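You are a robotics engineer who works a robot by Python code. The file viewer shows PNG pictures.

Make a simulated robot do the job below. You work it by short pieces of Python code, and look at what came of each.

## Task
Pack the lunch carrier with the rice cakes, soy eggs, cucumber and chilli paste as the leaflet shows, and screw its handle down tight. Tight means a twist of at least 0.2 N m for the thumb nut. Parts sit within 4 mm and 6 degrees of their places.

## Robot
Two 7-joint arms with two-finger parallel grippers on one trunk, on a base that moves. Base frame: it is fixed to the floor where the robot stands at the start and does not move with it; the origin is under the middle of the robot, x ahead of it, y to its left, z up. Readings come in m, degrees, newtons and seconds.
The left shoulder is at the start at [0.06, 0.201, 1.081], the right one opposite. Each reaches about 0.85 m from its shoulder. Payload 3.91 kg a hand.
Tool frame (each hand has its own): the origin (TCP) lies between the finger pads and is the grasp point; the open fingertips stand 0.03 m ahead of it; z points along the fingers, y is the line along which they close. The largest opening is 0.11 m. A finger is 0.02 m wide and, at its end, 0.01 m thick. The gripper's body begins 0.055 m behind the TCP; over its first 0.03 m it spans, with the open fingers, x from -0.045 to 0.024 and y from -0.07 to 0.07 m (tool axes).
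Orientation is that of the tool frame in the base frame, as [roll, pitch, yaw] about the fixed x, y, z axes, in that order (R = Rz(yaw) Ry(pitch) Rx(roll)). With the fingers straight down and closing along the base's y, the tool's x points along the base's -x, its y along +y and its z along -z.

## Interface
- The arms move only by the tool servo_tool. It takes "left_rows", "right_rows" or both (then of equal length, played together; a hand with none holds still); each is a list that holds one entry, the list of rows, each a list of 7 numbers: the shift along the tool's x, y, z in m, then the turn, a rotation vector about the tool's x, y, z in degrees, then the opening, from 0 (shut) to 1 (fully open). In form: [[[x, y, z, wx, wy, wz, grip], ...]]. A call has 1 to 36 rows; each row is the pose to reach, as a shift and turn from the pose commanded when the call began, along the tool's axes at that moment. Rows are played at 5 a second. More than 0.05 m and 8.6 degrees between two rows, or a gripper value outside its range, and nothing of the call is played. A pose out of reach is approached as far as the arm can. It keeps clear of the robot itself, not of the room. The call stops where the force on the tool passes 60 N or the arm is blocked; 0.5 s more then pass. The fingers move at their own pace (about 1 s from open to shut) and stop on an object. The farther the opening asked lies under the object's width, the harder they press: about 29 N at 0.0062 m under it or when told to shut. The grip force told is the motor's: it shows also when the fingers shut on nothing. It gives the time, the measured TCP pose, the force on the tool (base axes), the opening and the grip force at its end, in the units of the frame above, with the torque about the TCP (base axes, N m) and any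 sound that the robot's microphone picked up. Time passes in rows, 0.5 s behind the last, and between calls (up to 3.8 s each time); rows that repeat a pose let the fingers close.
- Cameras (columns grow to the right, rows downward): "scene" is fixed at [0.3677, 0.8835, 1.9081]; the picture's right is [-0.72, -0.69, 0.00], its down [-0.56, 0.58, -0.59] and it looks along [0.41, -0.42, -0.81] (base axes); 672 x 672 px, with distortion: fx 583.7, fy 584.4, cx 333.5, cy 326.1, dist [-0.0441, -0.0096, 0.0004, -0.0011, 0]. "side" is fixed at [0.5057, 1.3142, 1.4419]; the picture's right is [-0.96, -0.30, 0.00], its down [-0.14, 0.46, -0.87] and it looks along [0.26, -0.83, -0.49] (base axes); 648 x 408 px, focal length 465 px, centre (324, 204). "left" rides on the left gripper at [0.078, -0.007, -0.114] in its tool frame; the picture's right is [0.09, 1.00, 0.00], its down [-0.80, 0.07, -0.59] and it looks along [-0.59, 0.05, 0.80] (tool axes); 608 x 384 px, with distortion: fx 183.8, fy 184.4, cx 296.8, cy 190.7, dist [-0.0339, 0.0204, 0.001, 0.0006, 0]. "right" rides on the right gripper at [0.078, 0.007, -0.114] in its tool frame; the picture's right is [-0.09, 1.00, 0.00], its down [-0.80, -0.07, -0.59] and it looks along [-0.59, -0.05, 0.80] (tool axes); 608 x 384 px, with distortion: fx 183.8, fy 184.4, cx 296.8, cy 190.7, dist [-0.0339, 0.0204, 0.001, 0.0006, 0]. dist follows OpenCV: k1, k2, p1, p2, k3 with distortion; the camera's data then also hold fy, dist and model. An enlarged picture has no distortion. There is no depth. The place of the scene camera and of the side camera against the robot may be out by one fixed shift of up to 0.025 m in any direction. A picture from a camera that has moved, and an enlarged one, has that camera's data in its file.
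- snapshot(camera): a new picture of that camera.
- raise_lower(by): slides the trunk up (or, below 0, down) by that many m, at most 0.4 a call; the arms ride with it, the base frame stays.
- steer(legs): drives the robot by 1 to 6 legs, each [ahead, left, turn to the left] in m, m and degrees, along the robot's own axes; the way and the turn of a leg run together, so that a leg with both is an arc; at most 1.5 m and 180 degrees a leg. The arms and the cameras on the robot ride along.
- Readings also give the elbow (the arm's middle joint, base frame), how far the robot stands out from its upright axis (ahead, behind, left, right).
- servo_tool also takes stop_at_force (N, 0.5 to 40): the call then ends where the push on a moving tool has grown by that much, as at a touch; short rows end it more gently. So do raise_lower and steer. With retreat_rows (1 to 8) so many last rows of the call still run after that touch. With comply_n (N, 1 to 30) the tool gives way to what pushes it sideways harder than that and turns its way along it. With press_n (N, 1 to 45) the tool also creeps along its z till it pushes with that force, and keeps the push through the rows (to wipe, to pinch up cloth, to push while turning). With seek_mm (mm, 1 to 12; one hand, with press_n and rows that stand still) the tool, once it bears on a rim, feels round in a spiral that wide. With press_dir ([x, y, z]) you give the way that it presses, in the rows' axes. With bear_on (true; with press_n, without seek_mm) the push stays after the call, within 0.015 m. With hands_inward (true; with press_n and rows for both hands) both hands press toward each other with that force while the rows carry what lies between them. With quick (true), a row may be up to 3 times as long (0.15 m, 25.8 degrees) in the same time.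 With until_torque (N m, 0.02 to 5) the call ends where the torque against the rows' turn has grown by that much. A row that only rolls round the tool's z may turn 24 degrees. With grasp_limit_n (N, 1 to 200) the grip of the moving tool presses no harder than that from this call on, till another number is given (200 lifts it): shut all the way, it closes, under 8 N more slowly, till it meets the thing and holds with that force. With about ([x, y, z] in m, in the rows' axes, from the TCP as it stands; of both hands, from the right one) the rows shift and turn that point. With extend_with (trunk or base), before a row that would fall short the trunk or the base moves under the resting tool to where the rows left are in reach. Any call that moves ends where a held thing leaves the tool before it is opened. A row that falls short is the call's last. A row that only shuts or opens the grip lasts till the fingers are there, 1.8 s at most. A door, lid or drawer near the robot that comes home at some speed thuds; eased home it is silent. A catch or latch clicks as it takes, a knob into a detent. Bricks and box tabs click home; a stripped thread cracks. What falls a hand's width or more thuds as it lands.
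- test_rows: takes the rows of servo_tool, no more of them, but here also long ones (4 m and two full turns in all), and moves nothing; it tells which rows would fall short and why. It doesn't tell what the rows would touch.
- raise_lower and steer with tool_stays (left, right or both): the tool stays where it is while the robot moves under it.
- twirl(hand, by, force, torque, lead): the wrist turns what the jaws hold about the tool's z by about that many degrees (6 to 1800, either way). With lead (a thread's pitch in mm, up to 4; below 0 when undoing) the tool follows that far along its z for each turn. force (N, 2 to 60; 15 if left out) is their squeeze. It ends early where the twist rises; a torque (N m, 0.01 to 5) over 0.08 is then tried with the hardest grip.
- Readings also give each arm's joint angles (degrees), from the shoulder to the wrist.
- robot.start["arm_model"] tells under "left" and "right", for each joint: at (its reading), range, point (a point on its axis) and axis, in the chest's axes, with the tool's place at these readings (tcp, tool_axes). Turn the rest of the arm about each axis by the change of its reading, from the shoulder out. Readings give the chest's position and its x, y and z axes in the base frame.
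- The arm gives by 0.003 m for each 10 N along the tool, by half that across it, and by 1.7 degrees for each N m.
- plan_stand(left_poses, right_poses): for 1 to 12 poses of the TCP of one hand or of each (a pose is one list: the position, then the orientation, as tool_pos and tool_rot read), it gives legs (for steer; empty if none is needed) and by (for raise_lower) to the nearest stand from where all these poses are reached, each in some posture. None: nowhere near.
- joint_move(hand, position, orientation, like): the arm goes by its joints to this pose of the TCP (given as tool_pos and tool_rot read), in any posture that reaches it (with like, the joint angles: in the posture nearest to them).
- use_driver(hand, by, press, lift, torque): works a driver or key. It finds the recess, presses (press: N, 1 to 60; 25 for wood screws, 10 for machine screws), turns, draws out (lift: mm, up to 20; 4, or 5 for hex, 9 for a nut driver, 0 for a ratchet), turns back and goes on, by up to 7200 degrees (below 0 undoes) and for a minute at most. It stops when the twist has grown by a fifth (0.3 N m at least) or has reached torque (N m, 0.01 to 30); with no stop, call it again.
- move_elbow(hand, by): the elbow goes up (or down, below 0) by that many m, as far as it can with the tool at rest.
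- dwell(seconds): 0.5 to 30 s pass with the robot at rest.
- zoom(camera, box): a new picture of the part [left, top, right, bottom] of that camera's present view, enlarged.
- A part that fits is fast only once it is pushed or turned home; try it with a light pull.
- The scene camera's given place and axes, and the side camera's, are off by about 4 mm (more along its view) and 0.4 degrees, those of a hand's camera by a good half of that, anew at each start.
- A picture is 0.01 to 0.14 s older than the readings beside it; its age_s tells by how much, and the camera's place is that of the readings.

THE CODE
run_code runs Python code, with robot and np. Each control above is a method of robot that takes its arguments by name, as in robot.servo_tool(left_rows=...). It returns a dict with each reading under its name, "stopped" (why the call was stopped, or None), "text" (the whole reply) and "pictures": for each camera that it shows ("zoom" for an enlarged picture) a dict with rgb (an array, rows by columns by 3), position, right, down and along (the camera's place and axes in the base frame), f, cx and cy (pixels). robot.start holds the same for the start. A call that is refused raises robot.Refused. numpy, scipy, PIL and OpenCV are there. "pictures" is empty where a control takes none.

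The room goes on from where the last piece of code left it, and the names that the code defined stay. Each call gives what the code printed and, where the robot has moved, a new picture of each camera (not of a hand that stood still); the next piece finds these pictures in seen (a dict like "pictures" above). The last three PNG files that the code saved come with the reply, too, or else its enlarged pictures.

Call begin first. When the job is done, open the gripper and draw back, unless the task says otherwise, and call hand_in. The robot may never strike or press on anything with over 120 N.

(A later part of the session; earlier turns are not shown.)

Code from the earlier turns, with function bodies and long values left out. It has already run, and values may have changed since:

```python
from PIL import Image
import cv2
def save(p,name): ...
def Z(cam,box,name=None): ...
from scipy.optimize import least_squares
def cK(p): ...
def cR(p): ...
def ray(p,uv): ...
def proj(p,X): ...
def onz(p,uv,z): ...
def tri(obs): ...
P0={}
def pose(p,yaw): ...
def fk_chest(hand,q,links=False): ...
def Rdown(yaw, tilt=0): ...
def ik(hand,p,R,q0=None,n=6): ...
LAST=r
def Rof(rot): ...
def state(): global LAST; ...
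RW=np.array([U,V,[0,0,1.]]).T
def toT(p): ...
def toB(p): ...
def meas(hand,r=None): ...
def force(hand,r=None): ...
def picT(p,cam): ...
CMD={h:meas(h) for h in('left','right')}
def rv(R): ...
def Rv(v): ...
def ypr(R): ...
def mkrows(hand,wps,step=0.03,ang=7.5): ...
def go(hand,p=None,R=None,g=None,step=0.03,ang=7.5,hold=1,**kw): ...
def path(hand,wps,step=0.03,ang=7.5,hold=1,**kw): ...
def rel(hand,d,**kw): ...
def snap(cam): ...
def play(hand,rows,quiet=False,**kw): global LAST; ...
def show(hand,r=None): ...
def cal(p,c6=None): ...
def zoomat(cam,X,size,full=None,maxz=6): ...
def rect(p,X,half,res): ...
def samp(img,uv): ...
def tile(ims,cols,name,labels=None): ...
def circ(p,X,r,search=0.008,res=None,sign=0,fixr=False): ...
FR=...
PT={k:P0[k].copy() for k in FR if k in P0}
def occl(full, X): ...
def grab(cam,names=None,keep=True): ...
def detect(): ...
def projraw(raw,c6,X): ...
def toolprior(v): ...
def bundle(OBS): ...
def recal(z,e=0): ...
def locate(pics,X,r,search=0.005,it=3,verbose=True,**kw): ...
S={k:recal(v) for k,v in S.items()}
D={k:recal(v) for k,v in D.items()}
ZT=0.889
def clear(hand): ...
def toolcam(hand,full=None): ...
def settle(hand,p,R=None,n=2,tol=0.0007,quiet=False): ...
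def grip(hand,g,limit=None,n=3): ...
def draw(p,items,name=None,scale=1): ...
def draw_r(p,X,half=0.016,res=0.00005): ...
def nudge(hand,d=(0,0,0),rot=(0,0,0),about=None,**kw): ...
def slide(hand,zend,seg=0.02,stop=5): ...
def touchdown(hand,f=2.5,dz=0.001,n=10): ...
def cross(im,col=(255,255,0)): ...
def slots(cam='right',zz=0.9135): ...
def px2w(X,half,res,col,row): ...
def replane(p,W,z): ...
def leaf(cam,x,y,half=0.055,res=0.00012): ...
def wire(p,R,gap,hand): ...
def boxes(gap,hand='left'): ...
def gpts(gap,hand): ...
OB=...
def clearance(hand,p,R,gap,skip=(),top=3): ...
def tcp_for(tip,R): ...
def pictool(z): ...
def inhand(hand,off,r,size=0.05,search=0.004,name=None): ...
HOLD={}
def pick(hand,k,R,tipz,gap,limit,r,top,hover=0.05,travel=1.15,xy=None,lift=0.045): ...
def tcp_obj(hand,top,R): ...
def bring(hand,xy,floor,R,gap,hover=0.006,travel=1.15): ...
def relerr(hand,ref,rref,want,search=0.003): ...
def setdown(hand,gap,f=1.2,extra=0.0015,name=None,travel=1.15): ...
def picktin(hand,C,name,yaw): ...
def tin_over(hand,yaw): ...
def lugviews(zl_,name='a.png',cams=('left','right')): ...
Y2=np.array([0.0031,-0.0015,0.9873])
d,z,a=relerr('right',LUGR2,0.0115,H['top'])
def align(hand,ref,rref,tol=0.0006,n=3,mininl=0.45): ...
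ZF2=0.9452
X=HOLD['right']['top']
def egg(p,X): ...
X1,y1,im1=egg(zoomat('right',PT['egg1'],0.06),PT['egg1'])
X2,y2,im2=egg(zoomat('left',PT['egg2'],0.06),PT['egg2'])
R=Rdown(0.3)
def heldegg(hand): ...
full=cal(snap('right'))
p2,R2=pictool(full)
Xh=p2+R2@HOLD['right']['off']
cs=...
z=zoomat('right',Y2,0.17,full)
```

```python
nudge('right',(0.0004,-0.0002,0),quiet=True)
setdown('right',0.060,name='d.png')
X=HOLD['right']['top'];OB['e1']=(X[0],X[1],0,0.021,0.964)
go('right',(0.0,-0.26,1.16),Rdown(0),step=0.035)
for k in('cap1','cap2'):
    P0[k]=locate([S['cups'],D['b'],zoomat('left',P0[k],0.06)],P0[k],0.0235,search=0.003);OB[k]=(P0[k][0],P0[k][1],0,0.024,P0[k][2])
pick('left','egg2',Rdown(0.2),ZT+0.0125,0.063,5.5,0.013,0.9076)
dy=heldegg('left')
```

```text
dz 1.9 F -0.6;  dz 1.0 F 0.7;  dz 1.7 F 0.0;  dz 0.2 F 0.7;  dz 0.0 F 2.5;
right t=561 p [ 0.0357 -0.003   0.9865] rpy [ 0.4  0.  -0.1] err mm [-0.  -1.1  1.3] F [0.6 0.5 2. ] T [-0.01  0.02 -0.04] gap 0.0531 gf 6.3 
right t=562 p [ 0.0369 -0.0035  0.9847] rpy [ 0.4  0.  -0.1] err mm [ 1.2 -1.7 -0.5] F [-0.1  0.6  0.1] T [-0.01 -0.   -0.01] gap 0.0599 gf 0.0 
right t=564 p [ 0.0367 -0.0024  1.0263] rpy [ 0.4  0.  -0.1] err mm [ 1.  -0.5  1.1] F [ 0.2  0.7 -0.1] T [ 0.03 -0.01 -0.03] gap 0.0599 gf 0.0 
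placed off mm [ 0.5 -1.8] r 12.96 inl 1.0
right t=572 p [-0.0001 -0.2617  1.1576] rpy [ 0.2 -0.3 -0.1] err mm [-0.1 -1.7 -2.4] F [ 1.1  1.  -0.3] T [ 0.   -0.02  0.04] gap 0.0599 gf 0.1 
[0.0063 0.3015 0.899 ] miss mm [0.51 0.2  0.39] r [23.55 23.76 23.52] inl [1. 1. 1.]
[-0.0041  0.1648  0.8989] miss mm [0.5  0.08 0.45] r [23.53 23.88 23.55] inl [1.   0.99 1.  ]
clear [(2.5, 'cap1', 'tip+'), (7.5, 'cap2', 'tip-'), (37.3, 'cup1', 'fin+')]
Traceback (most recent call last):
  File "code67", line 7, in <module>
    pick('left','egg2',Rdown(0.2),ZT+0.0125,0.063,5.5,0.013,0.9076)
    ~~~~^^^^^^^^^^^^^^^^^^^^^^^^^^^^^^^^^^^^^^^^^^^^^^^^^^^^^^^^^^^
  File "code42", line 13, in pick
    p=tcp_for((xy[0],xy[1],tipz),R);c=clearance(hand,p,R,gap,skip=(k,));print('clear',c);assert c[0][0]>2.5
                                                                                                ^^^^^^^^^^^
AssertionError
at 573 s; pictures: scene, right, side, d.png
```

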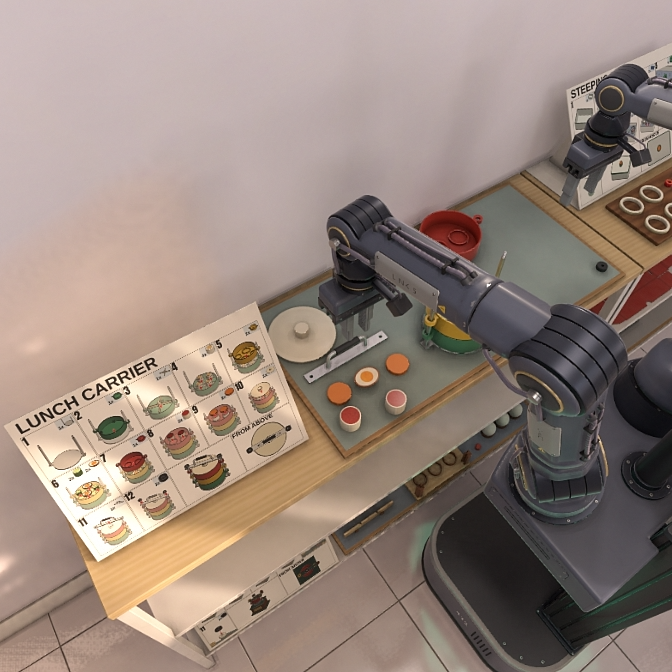

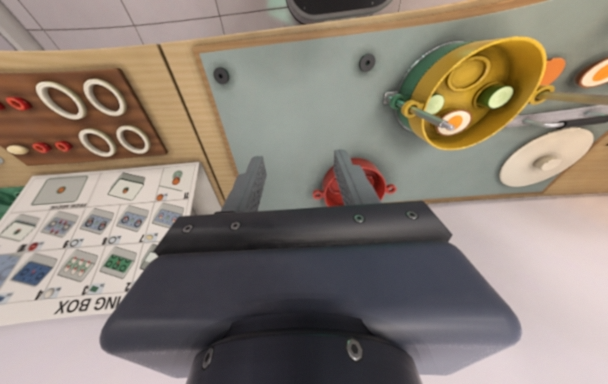

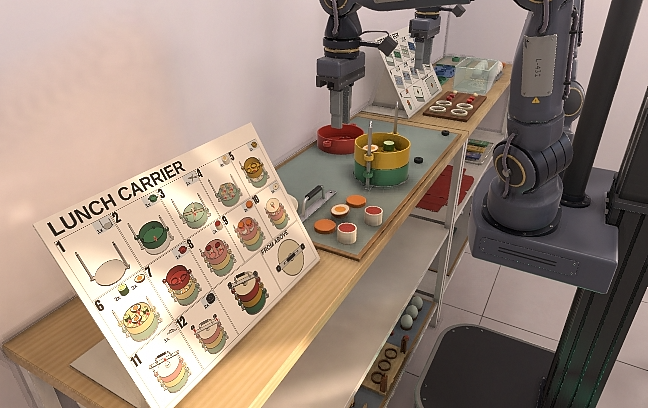

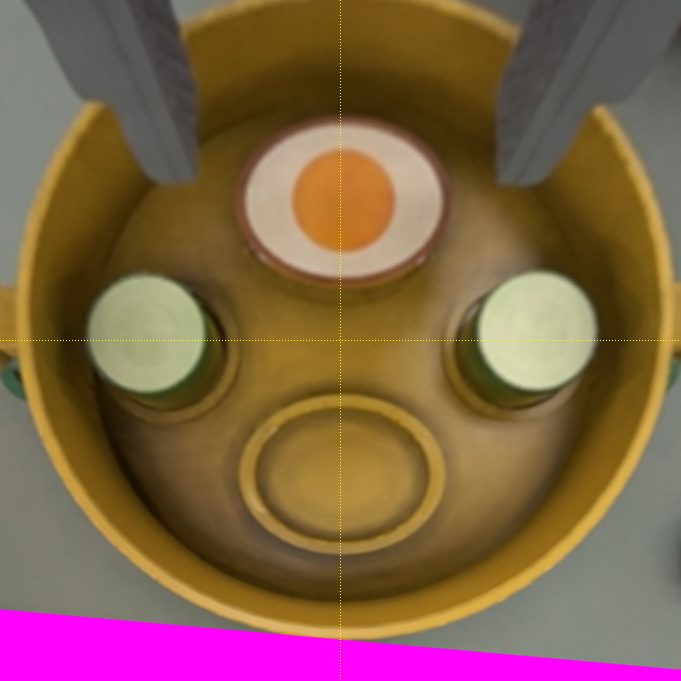

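```python
pick('left','egg2',Rdown(0.2),ZT+0.013,0.062,5.5,0.013,0.9076)
dy=heldegg('left')
```

```text
clear [(3.0, 'cap1', 'tip+'), (8.2, 'cap2', 'tip-'), (37.7, 'cup1', 'fin+')]
seen off mm [ 1.2 -0.7] 1.0
settled [0.0017 0.237  0.933 ] [ 0.12 -0.01  0.29] off mm [-0.1 -0.3  1. ]
left t=584 p [0.002  0.2361 0.9331] rpy [-0.   0.   0.3] err mm [-0.8 -2.4 -0.6] F [-0.3  0.6 -0.3] T [-0.01  0.01  0.  ] gap 0.0533 gf 4.0 
in hand mm [ 0.4 -0.8 25.5] expected [-0.1  0.2 25.5] r 12.98 inl 1.0
left t=585 p [0.0026 0.2369 0.978 ] rpy [-0.   0.   0.3] err mm [-0.1 -1.5 -0.7] F [ 0.5 -0.4 -0.3] T [ 0.   -0.02  0.  ] gap 0.0533 gf 4.0 
in hand mm [ 0.4 -0.8 25.5] expected [-0.1  0.2 25.5] r 12.99 inl 1.0
egg [0.0037 0.2367 0.9539] yolk r 12.97 1.0 white offset mm [-0.   0.1] axes [24.4 18.9] yaw -0.4 inl 0.99
tool yaw [ 0.0041 -0.0876  0.2484]
at 585 s; pictures: scene, left, side, a.png, c.png
```

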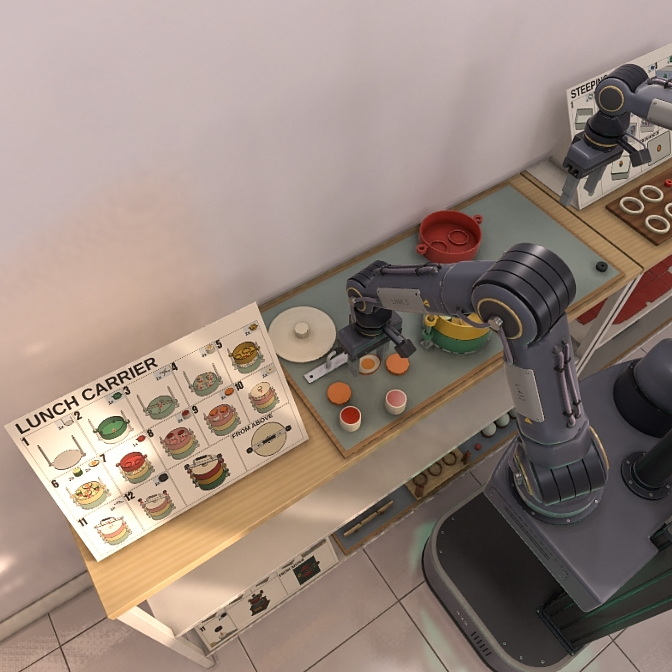

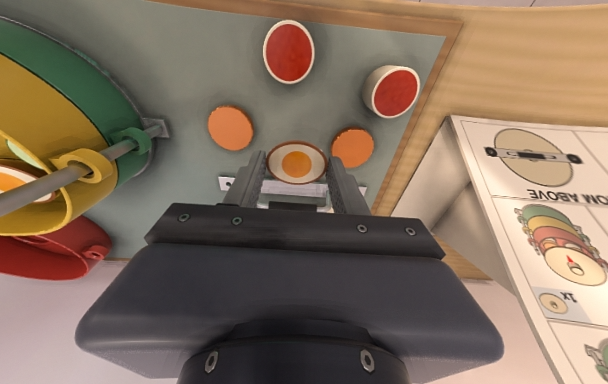

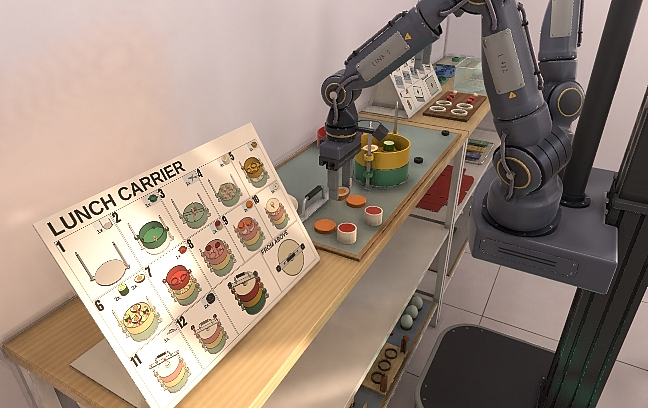

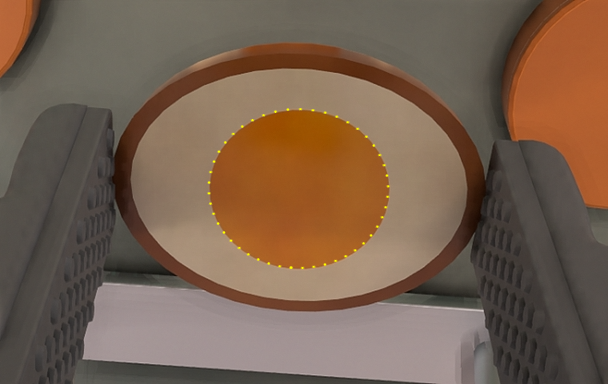

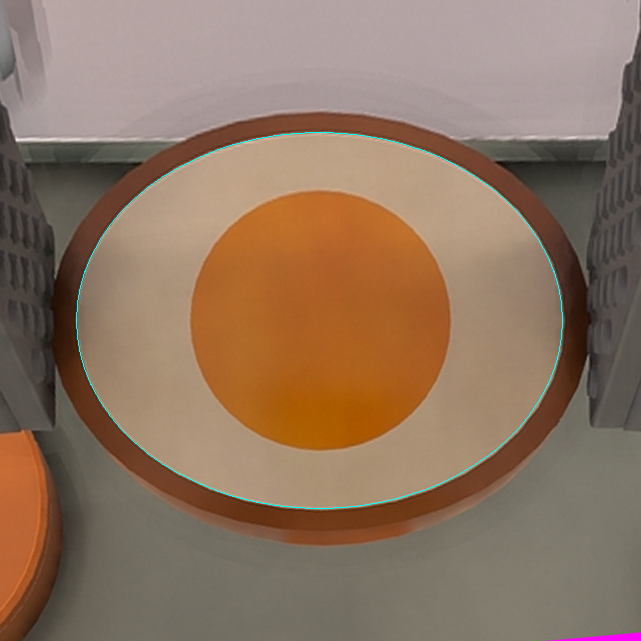

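```python
bring('left',(Y2[0]-0.034,Y2[1]-0.0002),ZF2,Rdown(0.8),0.060,hover=0.008)
dy=heldegg('left')
full=cal(snap('left'));p2,R2=pictool(full);Xh=p2+R2@HOLD['left']['off']
z=zoomat('left',Y2-[0.03,0,0],0.15,full);a=circ(z,Y2,0.0717,0.003,res=0.0002,fixr=True);print(a,(Xh-a[0])*1e3)
draw(z,[(a[0],a[1])],'a.png',2);
```

```text
clear (4.9, 'stack', 'fin+')
left t=588 p [-0.017   0.099   1.1488] rpy [0.4 0.2 0.7] err mm [0. 0. 0.] F [ 0.6 -0.1 -0.4] T [-0.04  0.    0.01] gap 0.0471 gf 0.0 STOP stopped in row 15 (left hand): the held thing left the tool; the commanded pose is now the measured one
   > stopped in row 15 (left hand): the held thing left the tool; the commanded pose is now the measured one
Traceback (most recent call last):
  File "code69", line 1, in <module>
    bring('left',(Y2[0]-0.034,Y2[1]-0.0002),ZF2,Rdown(0.8),0.060,hover=0.008)
    ~~~~~^^^^^^^^^^^^^^^^^^^^^^^^^^^^^^^^^^^^^^^^^^^^^^^^^^^^^^^^^^^^^^^^^^^^
  File "code43", line 8, in bring
    r_=path(hand,[((cur[0],cur[1],max(cur[2],travel)),None),((p[0],p[1],travel),R)],step=0.025,quiet=True,hold=2);assert not r_['stopped']
                                                                                                                         ^^^^^^^^^^^^^^^^^
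AssertionError
at 588 s; pictures: scene, left, side
```

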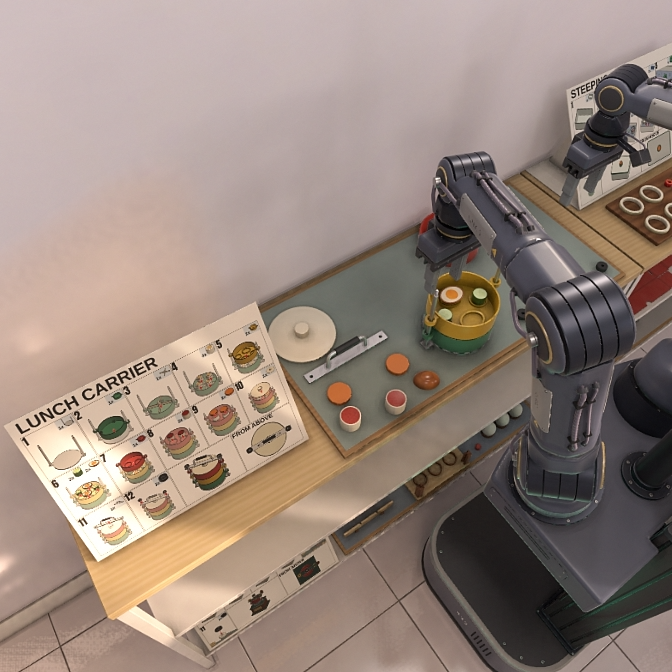

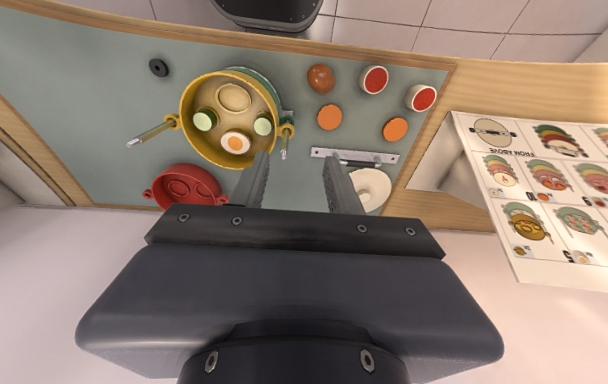

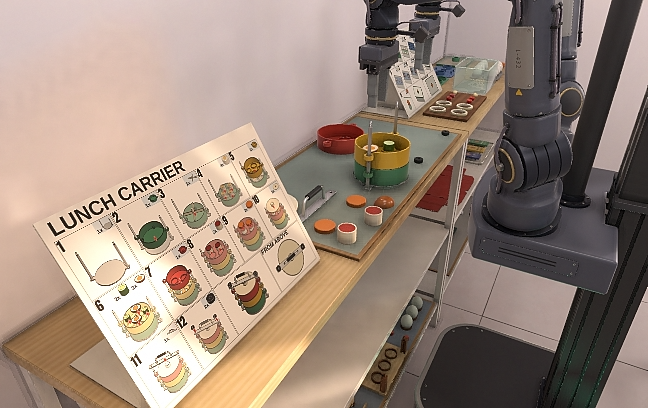

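```python
print(LAST['text'])
robot.dwell(seconds=2);state()
go('left',(-0.03,0.16,1.15),Rdown(0),g=0.06/0.11,step=0.02,hold=3)
E0=np.array([-0.07,0.15,0.889])
z=zoomat('left',E0,0.1);Image.fromarray(cross(rect(z,E0,0.05,0.00015))).save('a.png')
zs=zoomat('side',E0,0.05);save(zs,'b.png')
for k,r_ in(('cap1',0.0235),('cap2',0.0235)): print(k,circ(zoomat('left',P0[k],0.06),P0[k],r_,0.005)[0]-P0[k])
for k in('cup1','cup2','hholeL','hholeR'): print(k,circ(zoomat('left',PT[k],0.06),PT[k],FR[k],0.005)[0]-PT[k])
```

```text
time_s: 588.4
left_tool_pos: [0.7136, 0.2904, 1.1488]
left_tool_rot: [179.6, -0.2, 168.9]
left_force: [0.6, -0.2, -0.4]
left_torque: [-0.04, 0.01, 0.01]
left_finger_gap: 0.0471
left_grasp_force: 0.0
left_joint angles: [-46.2, 14.3, -28.7, 94.0, -12.8, 80.1, 21.4]
left_elbow: [0.452, 0.4538, 1.4088]
right_tool_pos: [0.6563, -0.0663, 1.1576]
right_tool_rot: [179.8, 0.2, 168.1]
right_force: [-0.2, -0.2, 0.5]
right_torque: [0.0, 0.01, 0.03]
right_finger_gap: 0.0599
right_grasp_force: 0.0
right_joint angles: [-39.9, 12.6, -31.7, 90.5, -13.2, 81.6, 11.1]
right_elbow: [0.345, -0.0635, 1.406]
left joints allow a turn about the tool's z of: [200.0, -220.0]
trunk travel left (down, up): [-0.525, 0.065]
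robot x, y, heading: [0.2827, 0.222, -11.7]
stands out: [0.468, 0.287, 0.323, 0.332]
chest position: [0.2855, 0.2257, 1.0815]
chest axes: [[0.9792, -0.203, -0.0014], [0.203, 0.9792, -0.0001], [0.0014, -0.0002, 1.0]]
stopped in row 15 (left hand): the held thing left the tool; the commanded pose is now the measured one
left t=594 p [-0.0306  0.1586  1.1507] rpy [-0.  -0.2  0.2] err mm [-0.6 -1.4  0.7] F [ 0.3  0.6 -0.5] T [ 0.    0.03 -0.01] gap 0.0595 gf 0.0 
cap1 [ 0.0006 -0.0019  0.    ]
cap2 [ 0.0003 -0.002   0.    ]
cup1 [ 0.0002 -0.0004  0.    ]
cup2 [ 0.0001 -0.0006  0.    ]
hholeL [ 0.0005 -0.0007  0.    ]
hholeR [ 0.0004 -0.0014  0.    ]
at 594 s; pictures: scene, left, side, a.png, b.png
```

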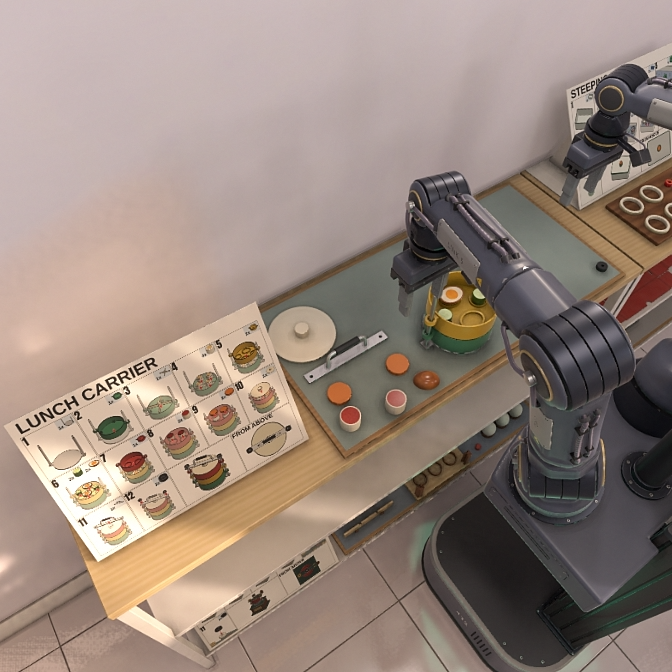

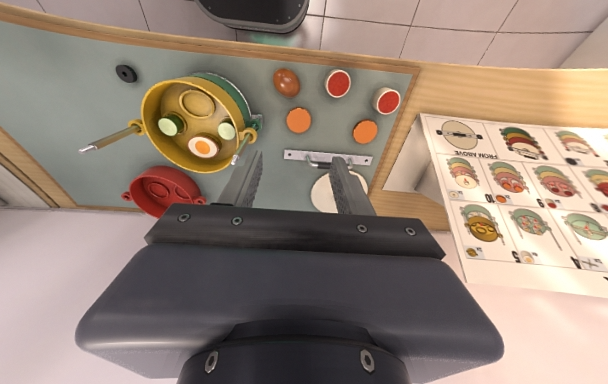

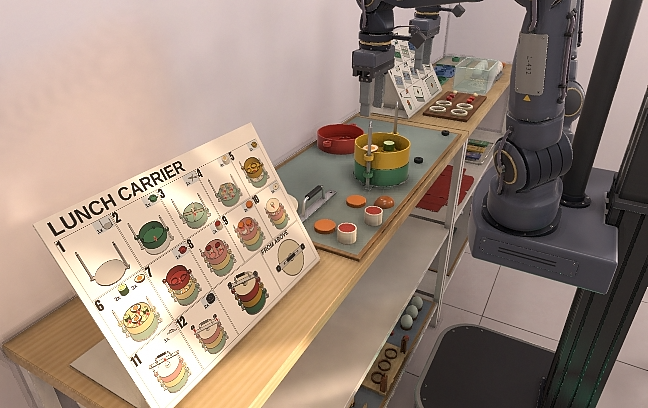

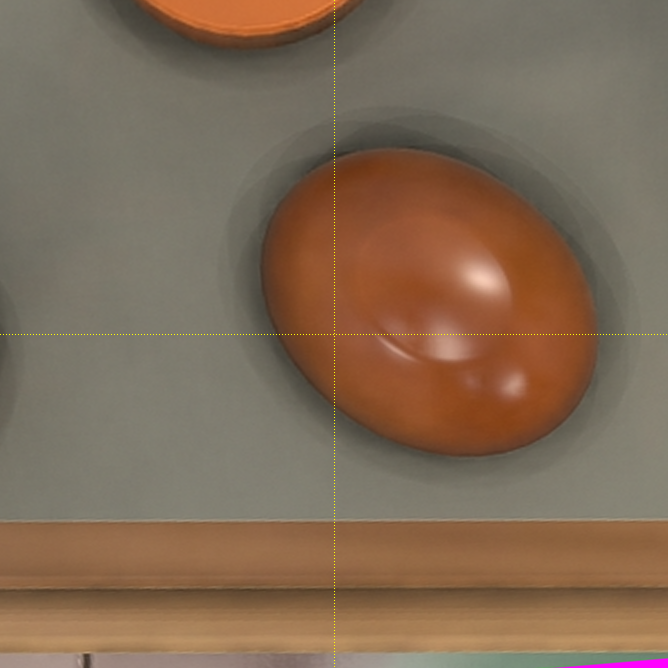

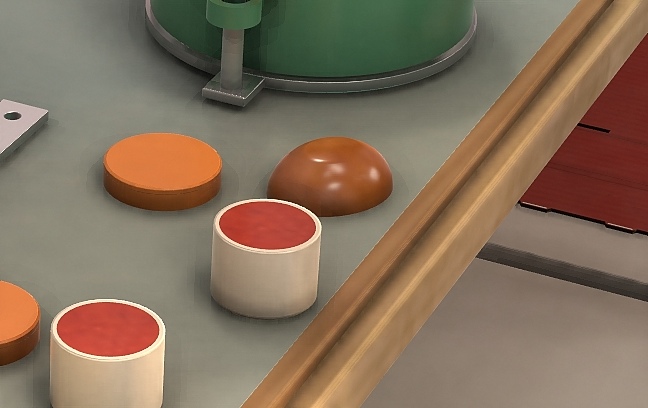

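```python
def dome(p,X,name=None):
    X=np.array(X,float);res=0.00012
    for it in range(2):
        im=rect(p,X,0.04,res);g=cv2.GaussianBlur((im[...,0].astype(np.float32)-im[...,1])/(im.astype(np.float32).sum(2)+30),(0,0),1.5);m=im.shape[0]//2
        an=np.linspace(0,2*np.pi,120,endpoint=False);t=np.arange(130,290,0.5);dv=np.c_[np.cos(an),np.sin(an)]
        pr=-np.gradient(samp(g,m+0.5+dv[:,None]*t[None,:,None]),axis=1);E=dv*t[pr.argmax(1)][:,None]
        def f(x):
            c,s=np.cos(x[4]),np.sin(x[4]);q=(E-x[:2])@np.array([[c,-s],[s,c]]);return (np.hypot(q[:,0]/x[2],q[:,1]/x[3])-1)*200
        x=min((least_squares(f,[0,0,225,175,a0],loss='cauchy',f_scale=1) for a0 in(0,0.8,1.57,2.3)),key=lambda o:o.cost).x
        if x[2]<x[3]: x[2],x[3],x[4]=x[3],x[2],x[4]+np.pi/2
        X=X+[-x[1]*res,-x[0]*res,0]
    yaw=(-np.degrees(x[4])+90)%180-90
    print('dome',X,'axes',np.round(x[2:4]*res*1e3,1),'yaw',round(yaw,1),'inl',round(np.mean(np.abs(f(x))<2),2))
    if name:
        im=im.copy();cv2.ellipse(im,(int(m+x[0]),int(m+x[1])),(int(x[2]),int(x[3])),np.degrees(x[4]),0,360,(0,255,255),1);Image.fromarray(im).save(name)
    return X,yaw
E0,ey_=dome(zoomat('left',(-0.065,0.136,0.889),0.08),(-0.065,0.136,0.889))
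go('left',(0.0,0.34,1.21),Rdown(0),step=0.03)
R=Rdown(ey_+90);print(clearance('right',tcp_for((E0[0],E0[1],ZT+0.0007),R),R,0.054))
path('right',[((-0.06,-0.05,1.16),Rdown(30),0.054/0.11),((E0[0],E0[1],1.16),R)],step=0.03)
go('right',(E0[0],E0[1],0.97),step=0.008,stop_at_force=4,hold=3);print(clear('right'))
E1,ey1=dome(zoomat('right',E0,0.08),E0,'a.png');print(toolcam('right')[0])
```

```text
dome [-0.0654  0.1357  0.889 ] axes [26.9 20.9] yaw -33.7 inl 0.98
left t=596 p [-0.0006  0.3405  1.2098] rpy [-0.1 -0.2  0.1] err mm [-0.6  0.5 -0.2] F [-0.5 -0.4 -0.2] T [-0.01 -0.01  0.  ] gap 0.0595 gf 0.1 
[(22.7, 'stack', 'rail'), (24.3, 'cap2', 'tip-'), (26.3, 'rodL', 'rail')]
right t=601 p [-0.0613  0.1319  1.1584] rpy [-0.3 -0.1 56.1] err mm [ 4.1 -3.8 -1.6] F [ 0.  -0.1 -0.2] T [ 0.01  0.01 -0.05] gap 0.0536 gf 0.1 
right t=609 p [-0.0617  0.1325  0.969 ] rpy [-0.3 -0.1 56.1] err mm [ 3.7 -3.2 -1. ] F [-0.2 -0.4  0.3] T [ 0.02 -0.02  0.  ] gap 0.0536 gf 0.0 
(array([-0.211 , -0.0905,  1.3372]), array([-0.0652,  0.133 ,  1.1756]), array([-0.0643,  0.1328,  0.9706]))
dome [-0.0647  0.1365  0.889 ] axes [27.8 20.8] yaw -33.9 inl 0.78
[-0.0619  0.1325  0.9694]
at 609 s; pictures: scene, right, left, side, a.png
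```

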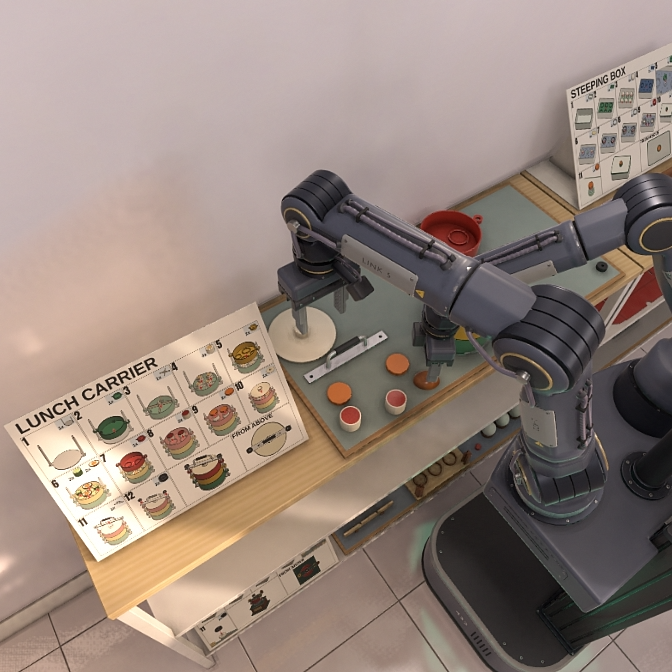

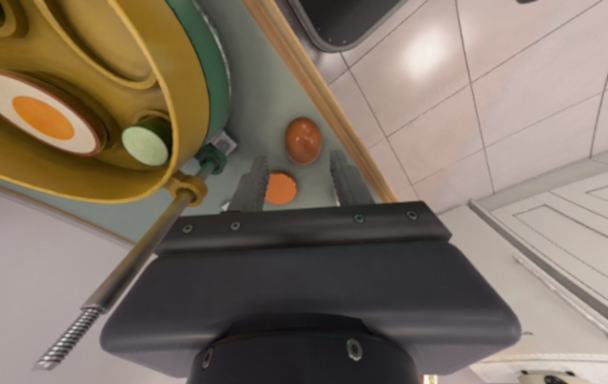

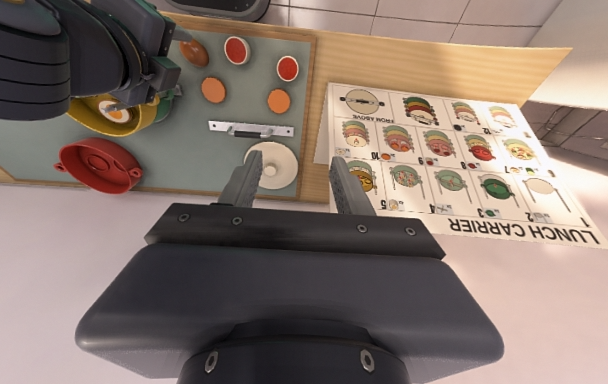

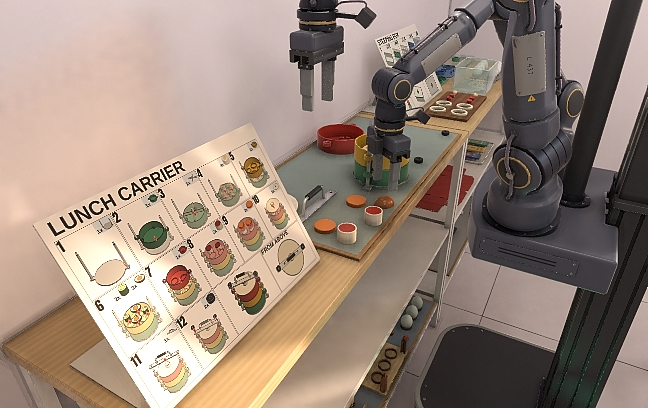

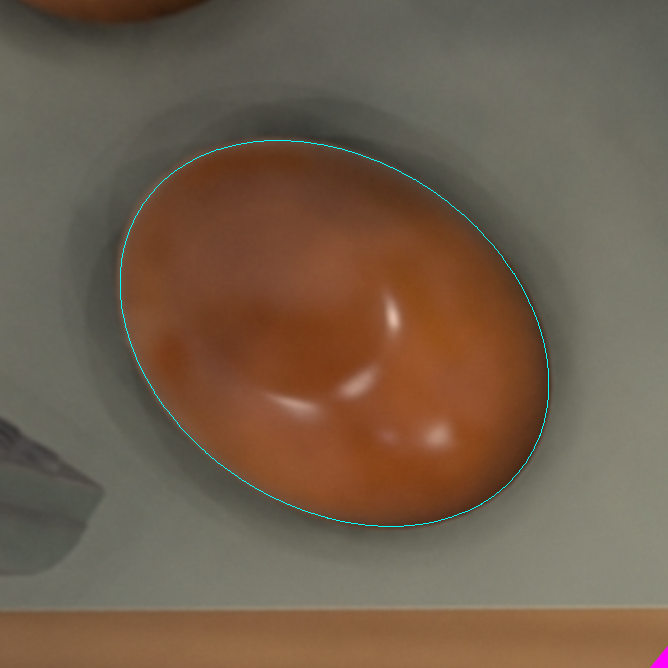

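```python
def sync(hand): CMD[hand]=toolcam(hand)
sync('right')
E0=np.array([-0.0653,0.1361,0.889]);R=Rdown(56.2)
go('right',(E0[0],E0[1],0.95),R,step=0.006,hold=2,quiet=True);settle('right',(E0[0],E0[1],0.95),R,n=2)
rel('right',(0,0,-0.026),step=0.004,stop_at_force=3,hold=2)
settle('right',(E0[0],E0[1],0.9225),R,n=2)
touchdown('right',f=1.3,dz=0.0007,n=8);print(toolcam('right')[0])
save(zoomat('side',E0+[0,0,0.01],0.05),'a.png')
```

```text
settled [-0.0654  0.1364  0.9503] [-0.21  0.13 56.64] off mm [-0.1  0.3  0.3]
right t=614 p [-0.0646  0.1372  0.9226] rpy [-0.2  0.2 56.6] err mm [-0.9  1.9 -0.8] F [-0.   0.6  0.3] T [-0.01 -0.01  0.02] gap 0.0536 gf 0.2 
settled [-0.066   0.1359  0.923 ] [ 0.12 -0.34 56.11] off mm [-0.7 -0.2  0.5]
touchdown after 8 steps; F0 -0.9
right t=623 p [-0.0665  0.1365  0.9176] rpy [-0.  -0.1 56. ] err mm [-2.   2.   0.5] F [-0.7 -0.7  2.3] T [-0.02  0.06  0.02] gap 0.0537 gf 0.0 
[-0.0662  0.1361  0.9171]
at 623 s; pictures: scene, right, side, a.png
```

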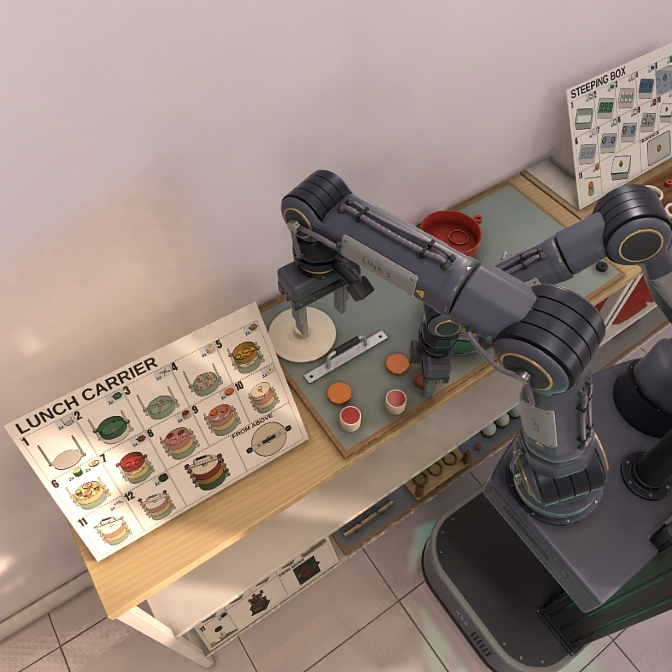

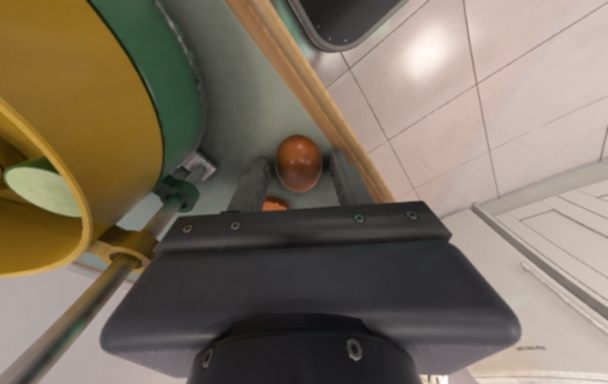

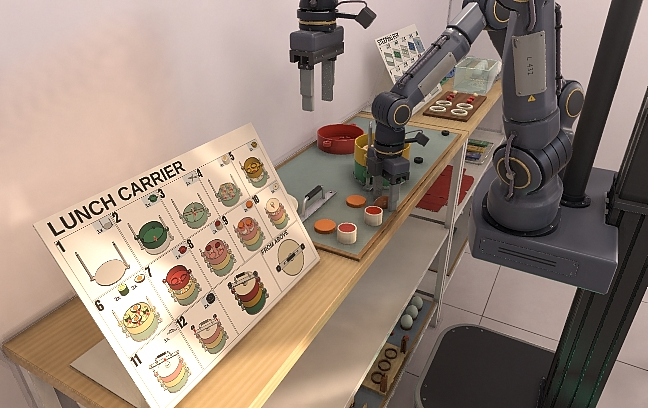

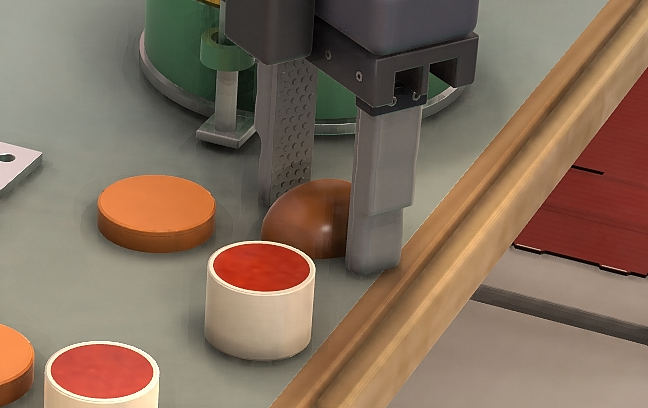

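```python
rel('right',(0,0,0.0008),hold=4)
grip('right',0.0,limit=7,n=7)
grip('right',0.0,limit=11,n=4)
BOX=[240,110,360,205]
def hz(hand='right'): return robot.zoom(camera=hand,box=BOX)['pictures']['zoom']['rgb']
h0=hz()
rel('right',(0,0,0.012),step=0.003,hold=3);h1=hz()
robot.dwell(seconds=6);state();show('right');h2=hz()
zs=zoomat('side',E0+[0,0,0.02],0.05)
tile([h0,h1,h2,zs['rgb']],2,'a.png')
def shift(a,b,roi):
    x0,y0,x1,y1=roi;ga=cv2.cvtColor(a,cv2.COLOR_RGB2GRAY).astype(np.float32);gb=cv2.cvtColor(b,cv2.COLOR_RGB2GRAY).astype(np.float32)
    return cv2.phaseCorrelate(ga[y0:y1,x0:x1],gb[y0:y1,x0:x1])
def blob(im):
    f=im.astype(np.float32);m=((f[...,0]-f[...,1])/(f.sum(2)+30)>0.085).astype(np.uint8);m=cv2.morphologyEx(m,cv2.MORPH_OPEN,np.ones((5,5)))
    n,lab,st,ce=cv2.connectedComponentsWithStats(m);i=1+np.argmin([np.hypot(*(c-[304,210]))+(1e4 if s[4]<3000 else 0) for c,s in zip(ce[1:],st[1:])]);return st[i],np.round(ce[i],1)
for h in(h0,h1,h2):print(blob(h))
```

```text
right t=624 p [-0.0668  0.1364  0.9179] rpy [-0.  -0.1 56. ] err mm [-2.3  1.9 -0. ] F [0.2 0.1 0.1] T [ 0.03 -0.03 -0.02] gap 0.0536 gf 0.0 
right t=627 p [-0.0665  0.1368  0.9179] rpy [-0.1  0.2 56.1] err mm [-2.   2.3 -0. ] F [ 0.8 -0.8  2. ] T [-0.03 -0.07  0.  ] gap 0.0403 gf 4.4 
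right t=628 p [-0.0666  0.1367  0.9181] rpy [-0.   0.1 56.1] err mm [-2.1  2.2  0.2] F [0.7 0.2 0.5] T [-0.04  0.    0.02] gap 0.0403 gf 8.7 
right t=630 p [-0.0662  0.1378  0.9294] rpy [ 0.   0.1 56.3] err mm [-1.7  3.3 -0.5] F [ 0.7 -0.2 -0.8] T [-0.03 -0.01 -0.02] gap 0.0403 gf 8.3 
right t=636 p [-0.0662  0.1375  0.9295] rpy [ 0.2 -0.1 56. ] err mm [-1.7  3.  -0.4] F [-0.2 -0.8  0.1] T [ 0.04 -0.02 -0.01] gap 0.0403 gf 9.0 
(array([  204,    99,   185,   230, 33289], dtype=int32), array([298.7, 212.1]))
(array([  206,    98,   183,   231, 33659], dtype=int32), array([298.6, 212.2]))
(array([  207,    98,   182,   231, 33523], dtype=int32), array([298.8, 212.1]))
at 636 s; pictures: scene, right, side, a.png
```

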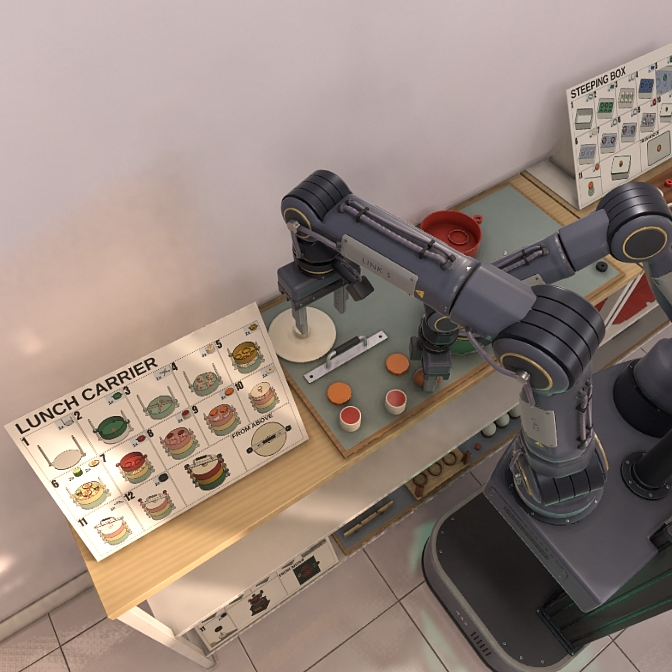

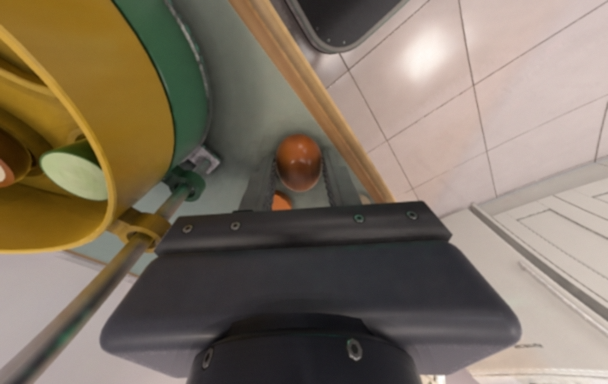

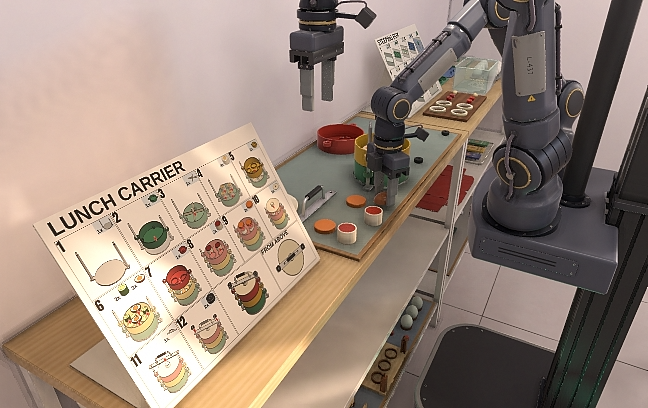

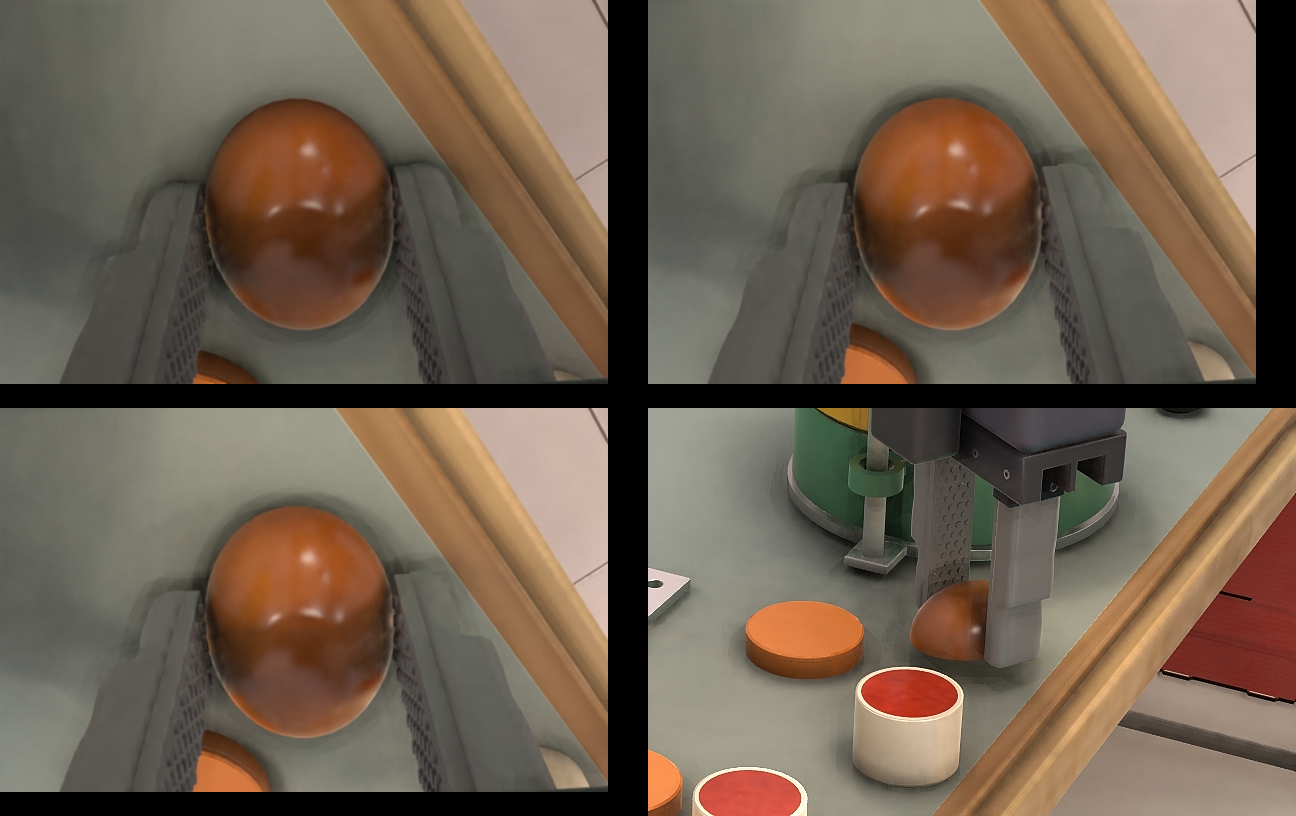

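```python
A_=np.array(LAST['chest axes'])@RW;ch=toT(LAST['chest position'])
def ikT(hand,p,R,q0):
    e,q=ik(hand,A_@(np.array(p)-ch),A_@R,q0,n=1);pts=fk_chest(hand,q,True)[2]@A_+ch;return e,q,pts
def lowest(hand,p,R,gap):
    P,N=gpts(gap,hand);W=P@R.T+p;m=~np.char.startswith(N,'tip');i=W[m,2].argmin();return round((W[m,2][i]-ZT)*1e3),str(N[m][i])
for yaw,seq in[(-90,[((0.04,-0.35,0.897),0),((0.04,-0.35,0.897),22),((0.04,-0.35,0.897),42),((0.04,-0.3,0.92),0),((0.04,-0.22,0.92),-35),((0.04,-0.22,0.916),-72)]),
               (-60,[((0.06,-0.33,0.897),0),((0.06,-0.33,0.897),22),((0.06,-0.33,0.897),42),((0.04,-0.3,0.92),0),((0.0,-0.24,0.92),-35),((0.0,-0.24,0.916),-72)]),
               (-120,[((0.0,-0.35,0.897),0),((0.0,-0.35,0.897),22),((0.0,-0.35,0.897),42),((0.04,-0.3,0.92),0),((0.06,-0.24,0.92),-35),((0.06,-0.24,0.916),-72)]),
               (0,[((0,-0.3,0.897),0),((0,-0.3,0.897),-25),((0,-0.3,0.897),-52),((0.05,-0.28,0.92),0),((0.05,-0.28,0.92),30),((0.05,-0.28,0.916),55)])]:
    q=[-10,30,-10,105,-18,45,5-yaw];print('yaw',yaw)
    for tip,tilt in seq:
        R=Rdown(yaw,tilt);p=tcp_for(tip,R);e,q,pts=ikT('right',p,R,q);print(tilt,round(e,2),np.round(q),'elbow',np.round(pts[3],2),'wrist',np.round(pts[5],2),lowest('right',p,R,0.056),clearance('right',p,R,0.056,top=1))
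```

```text
yaw -90
0 0.0 [  0.  32. -14. 100. -17.  45.  90.] elbow [-0.18 -0.35  1.35] wrist [ 0.04 -0.35  1.13] (34, 'fin+') [(56.8, 'nut2', 'fin-')]
22 0.0 [-21.  40. -28. 103. -35.  45. 115.] elbow [-0.16 -0.27  1.35] wrist [ 0.04 -0.26  1.11] (28, 'fin+') [(58.1, 'nut2', 'tip-')]
42 0.0 [-34.  53. -36. 102. -45.  51. 132.] elbow [-0.14 -0.18  1.33] wrist [ 0.04 -0.19  1.07] (20, 'fin+') [(59.1, 'nut2', 'tip-')]
0 0.0 [-11.  31. -18. 101. -14.  48.  95.] elbow [-0.19 -0.32  1.37] wrist [ 0.04 -0.3   1.16] (57, 'fin+') [(92.7, 'nut2', 'tip-')]
-35 0.0 [ 14.  34.   2. 100.  18.  50.  66.] elbow [-0.18 -0.39  1.33] wrist [ 0.04 -0.35  1.11] (46, 'fin+') [(65.3, 'red', 'tip+')]
-72 0.0 [38. 51. 15. 91. 36. 70. 42.] elbow [-0.16 -0.48  1.23] wrist [ 0.04 -0.44  0.99] (11, 'box') [(56.4, 'nut2', 'house')]
yaw -60
0 0.0 [ -2.  35. -13.  97. -17.  47.  63.] elbow [-0.17 -0.34  1.34] wrist [ 0.06 -0.33  1.13] (34, 'fin+') [(82.0, 'nut2', 'fin-')]
22 0.0 [-24.  38. -30. 108. -41.  33.  94.] elbow [-0.17 -0.26  1.36] wrist [ 0.02 -0.25  1.11] (28, 'fin+') [(81.4, 'nut2', 'fin-')]
42 0.0 [-44.  52. -46. 115. -65.  28. 131.] elbow [-0.17 -0.15  1.34] wrist [-0.02 -0.19  1.07] (20, 'fin+') [(50.5, 'nut1', 'cam')]
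0 0.0 [-18.  33. -29. 101.  -6.  47.  58.] elbow [-0.19 -0.29  1.37] wrist [ 0.04 -0.3   1.16] (57, 'fin+') [(86.7, 'nut2', 'tip-')]
-35 0.0 [  1.  38. -15.  94.  17.  69.  40.] elbow [-0.15 -0.35  1.33] wrist [ 0.07 -0.36  1.11] (46, 'fin+') [(101.4, 'nut1', 'tip+')]
-72 0.0 [28. 58.  8. 75. 21. 96. 39.] elbow [-0.11 -0.44  1.21] wrist [ 0.11 -0.43  0.99] (11, 'box') [(65.6, 'nut2', 'rail')]
yaw -120
0 0.0 [ -1.  27. -15. 109. -19.  42. 121.] elbow [-0.21 -0.35  1.37] wrist [ 0.   -0.35  1.13] (34, 'fin+') [(44.1, 'nut2', 'tip-')]
22 0.0 [-16.  39. -24. 102. -30.  56. 139.] elbow [-0.16 -0.29  1.35] wrist [ 0.04 -0.27  1.11] (28, 'fin+') [(44.9, 'nut2', 'tip-')]
42 0.0 [-23.  52. -28.  94. -34.  70. 146.] elbow [-0.12 -0.23  1.31] wrist [ 0.08 -0.21  1.07] (20, 'fin+') [(30.5, 'red', 'cam')]
0 0.0 [ -9.  31. -15. 101. -16.  48. 127.] elbow [-0.19 -0.33  1.36] wrist [ 0.04 -0.3   1.16] (57, 'fin+') [(109.2, 'nut2', 'tip-')]
-35 0.0 [ 15.  28.   1. 110.  28.  30.  80.] elbow [-0.21 -0.39  1.35] wrist [-0.01 -0.36  1.11] (46, 'fin+') [(75.2, 'red', 'tip+')]
-72 0.0 [ 52.  45.  24. 110.  61.  45.  27.] elbow [-0.21 -0.51  1.24] wrist [-0.05 -0.43  0.99] (11, 'box') [(33.9, 'nut2', 'ring')]
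yaw 0
0 0.0 [ -8.  29. -15. 111. -20.  41.   9.] elbow [-0.2  -0.33  1.37] wrist [ 0.   -0.3   1.13] (34, 'fin+') [(61.0, 'nut2', 'fin-')]
-25 0.0 [ -7.  44. -17.  89. -10.  72.   2.] elbow [-0.13 -0.31  1.32] wrist [ 0.1  -0.3   1.11] (27, 'fin+') [(62.1, 'nut2', 'tip-')]
-52 0.0 [ -3.  63. -19.  64.  -6. 104.  -2.] elbow [-0.06 -0.29  1.23] wrist [ 0.19 -0.3   1.04] (16, 'fin+') [(59.4, 'redR', 'ring')]
0 0.0 [-14.  34. -20. 100. -12.  48.   6.] elbow [-0.18 -0.3   1.36] wrist [ 0.05 -0.28  1.16] (57, 'fin+') [(93.6, 'red', 'fin+')]
30 0.0 [-27.  27. -35. 125. -67.   2.  60.] elbow [-0.23 -0.29  1.39] wrist [-0.07 -0.28  1.12] (48, 'fin+') [(97.8, 'red', 'tip+')]
55 0.0 [-39.  49. -56. 140. -18. -54.  24.] elbow [-0.16 -0.18  1.34] wrist [-0.14 -0.28  1.05] (19, 'cam') [(67.9, 'nut2', 'rail')]
at 636 s; pictures: none, as the robot has not moved
```

```python
sync('right')
for i,vv in enumerate(np.arange(0.19,0.29,0.01)): OB['grip%d'%i]=(0.072,vv,0,0.008,0.935)
wps=[((-0.066,0.137,0.978),Rdown(56)),((-0.05,0.17,0.978),Rdown(10)),((0.04,0.17,0.978),Rdown(0)),((0.135,0.13,0.978),Rdown(0)),((0.14,-0.05,0.982),Rdown(0)),((0.13,-0.2,0.982),Rdown(0)),((0.06,-0.32,0.97),Rdown(-45)),((0.04,-0.345,0.945),Rdown(-90))]
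rows=mkrows('right',wps,0.01,4)
cl=[clearance('right',p,R,0.042,top=1)[0] for p,R,g in rows];print(min(cl))
assert min(cl)[0]>9
for w in wps:
    r=go('right',w[0],w[1],step=0.008,ang=3.5,hold=2,quiet=True)
    b=blob(hz());print(np.round(meas('right')[0],3),LAST['right_finger_gap'],LAST['right_grasp_force'],b,np.round(clear('right')[0],2))
    if r['stopped'] or abs(b[1][1]-212)>8: break
```

```text
(13.0, 'grip0', 'tip+')
right t=639 p [-0.0653  0.1372  0.9801] rpy [-0.3  0.3 56.1] err mm [0. 0. 0.] F [-0.4  0.5 -0.4] T [ 0.02 -0.02  0.  ] gap 0.0282 gf 0.1 STOP stopped in row 9 (right hand): the held thing left the tool; the commanded pose is now the measured one
   > stopped in row 9 (right hand): the held thing left the tool; the commanded pose is now the measured one
[-0.065  0.137  0.98 ] 0.0282 0.1 (array([  229,    18,   144,   187, 21275], dtype=int32), array([300.2, 110.8])) [-0.21 -0.09  1.34]
at 639 s; pictures: scene, right, side, 1116_zoom.png
```

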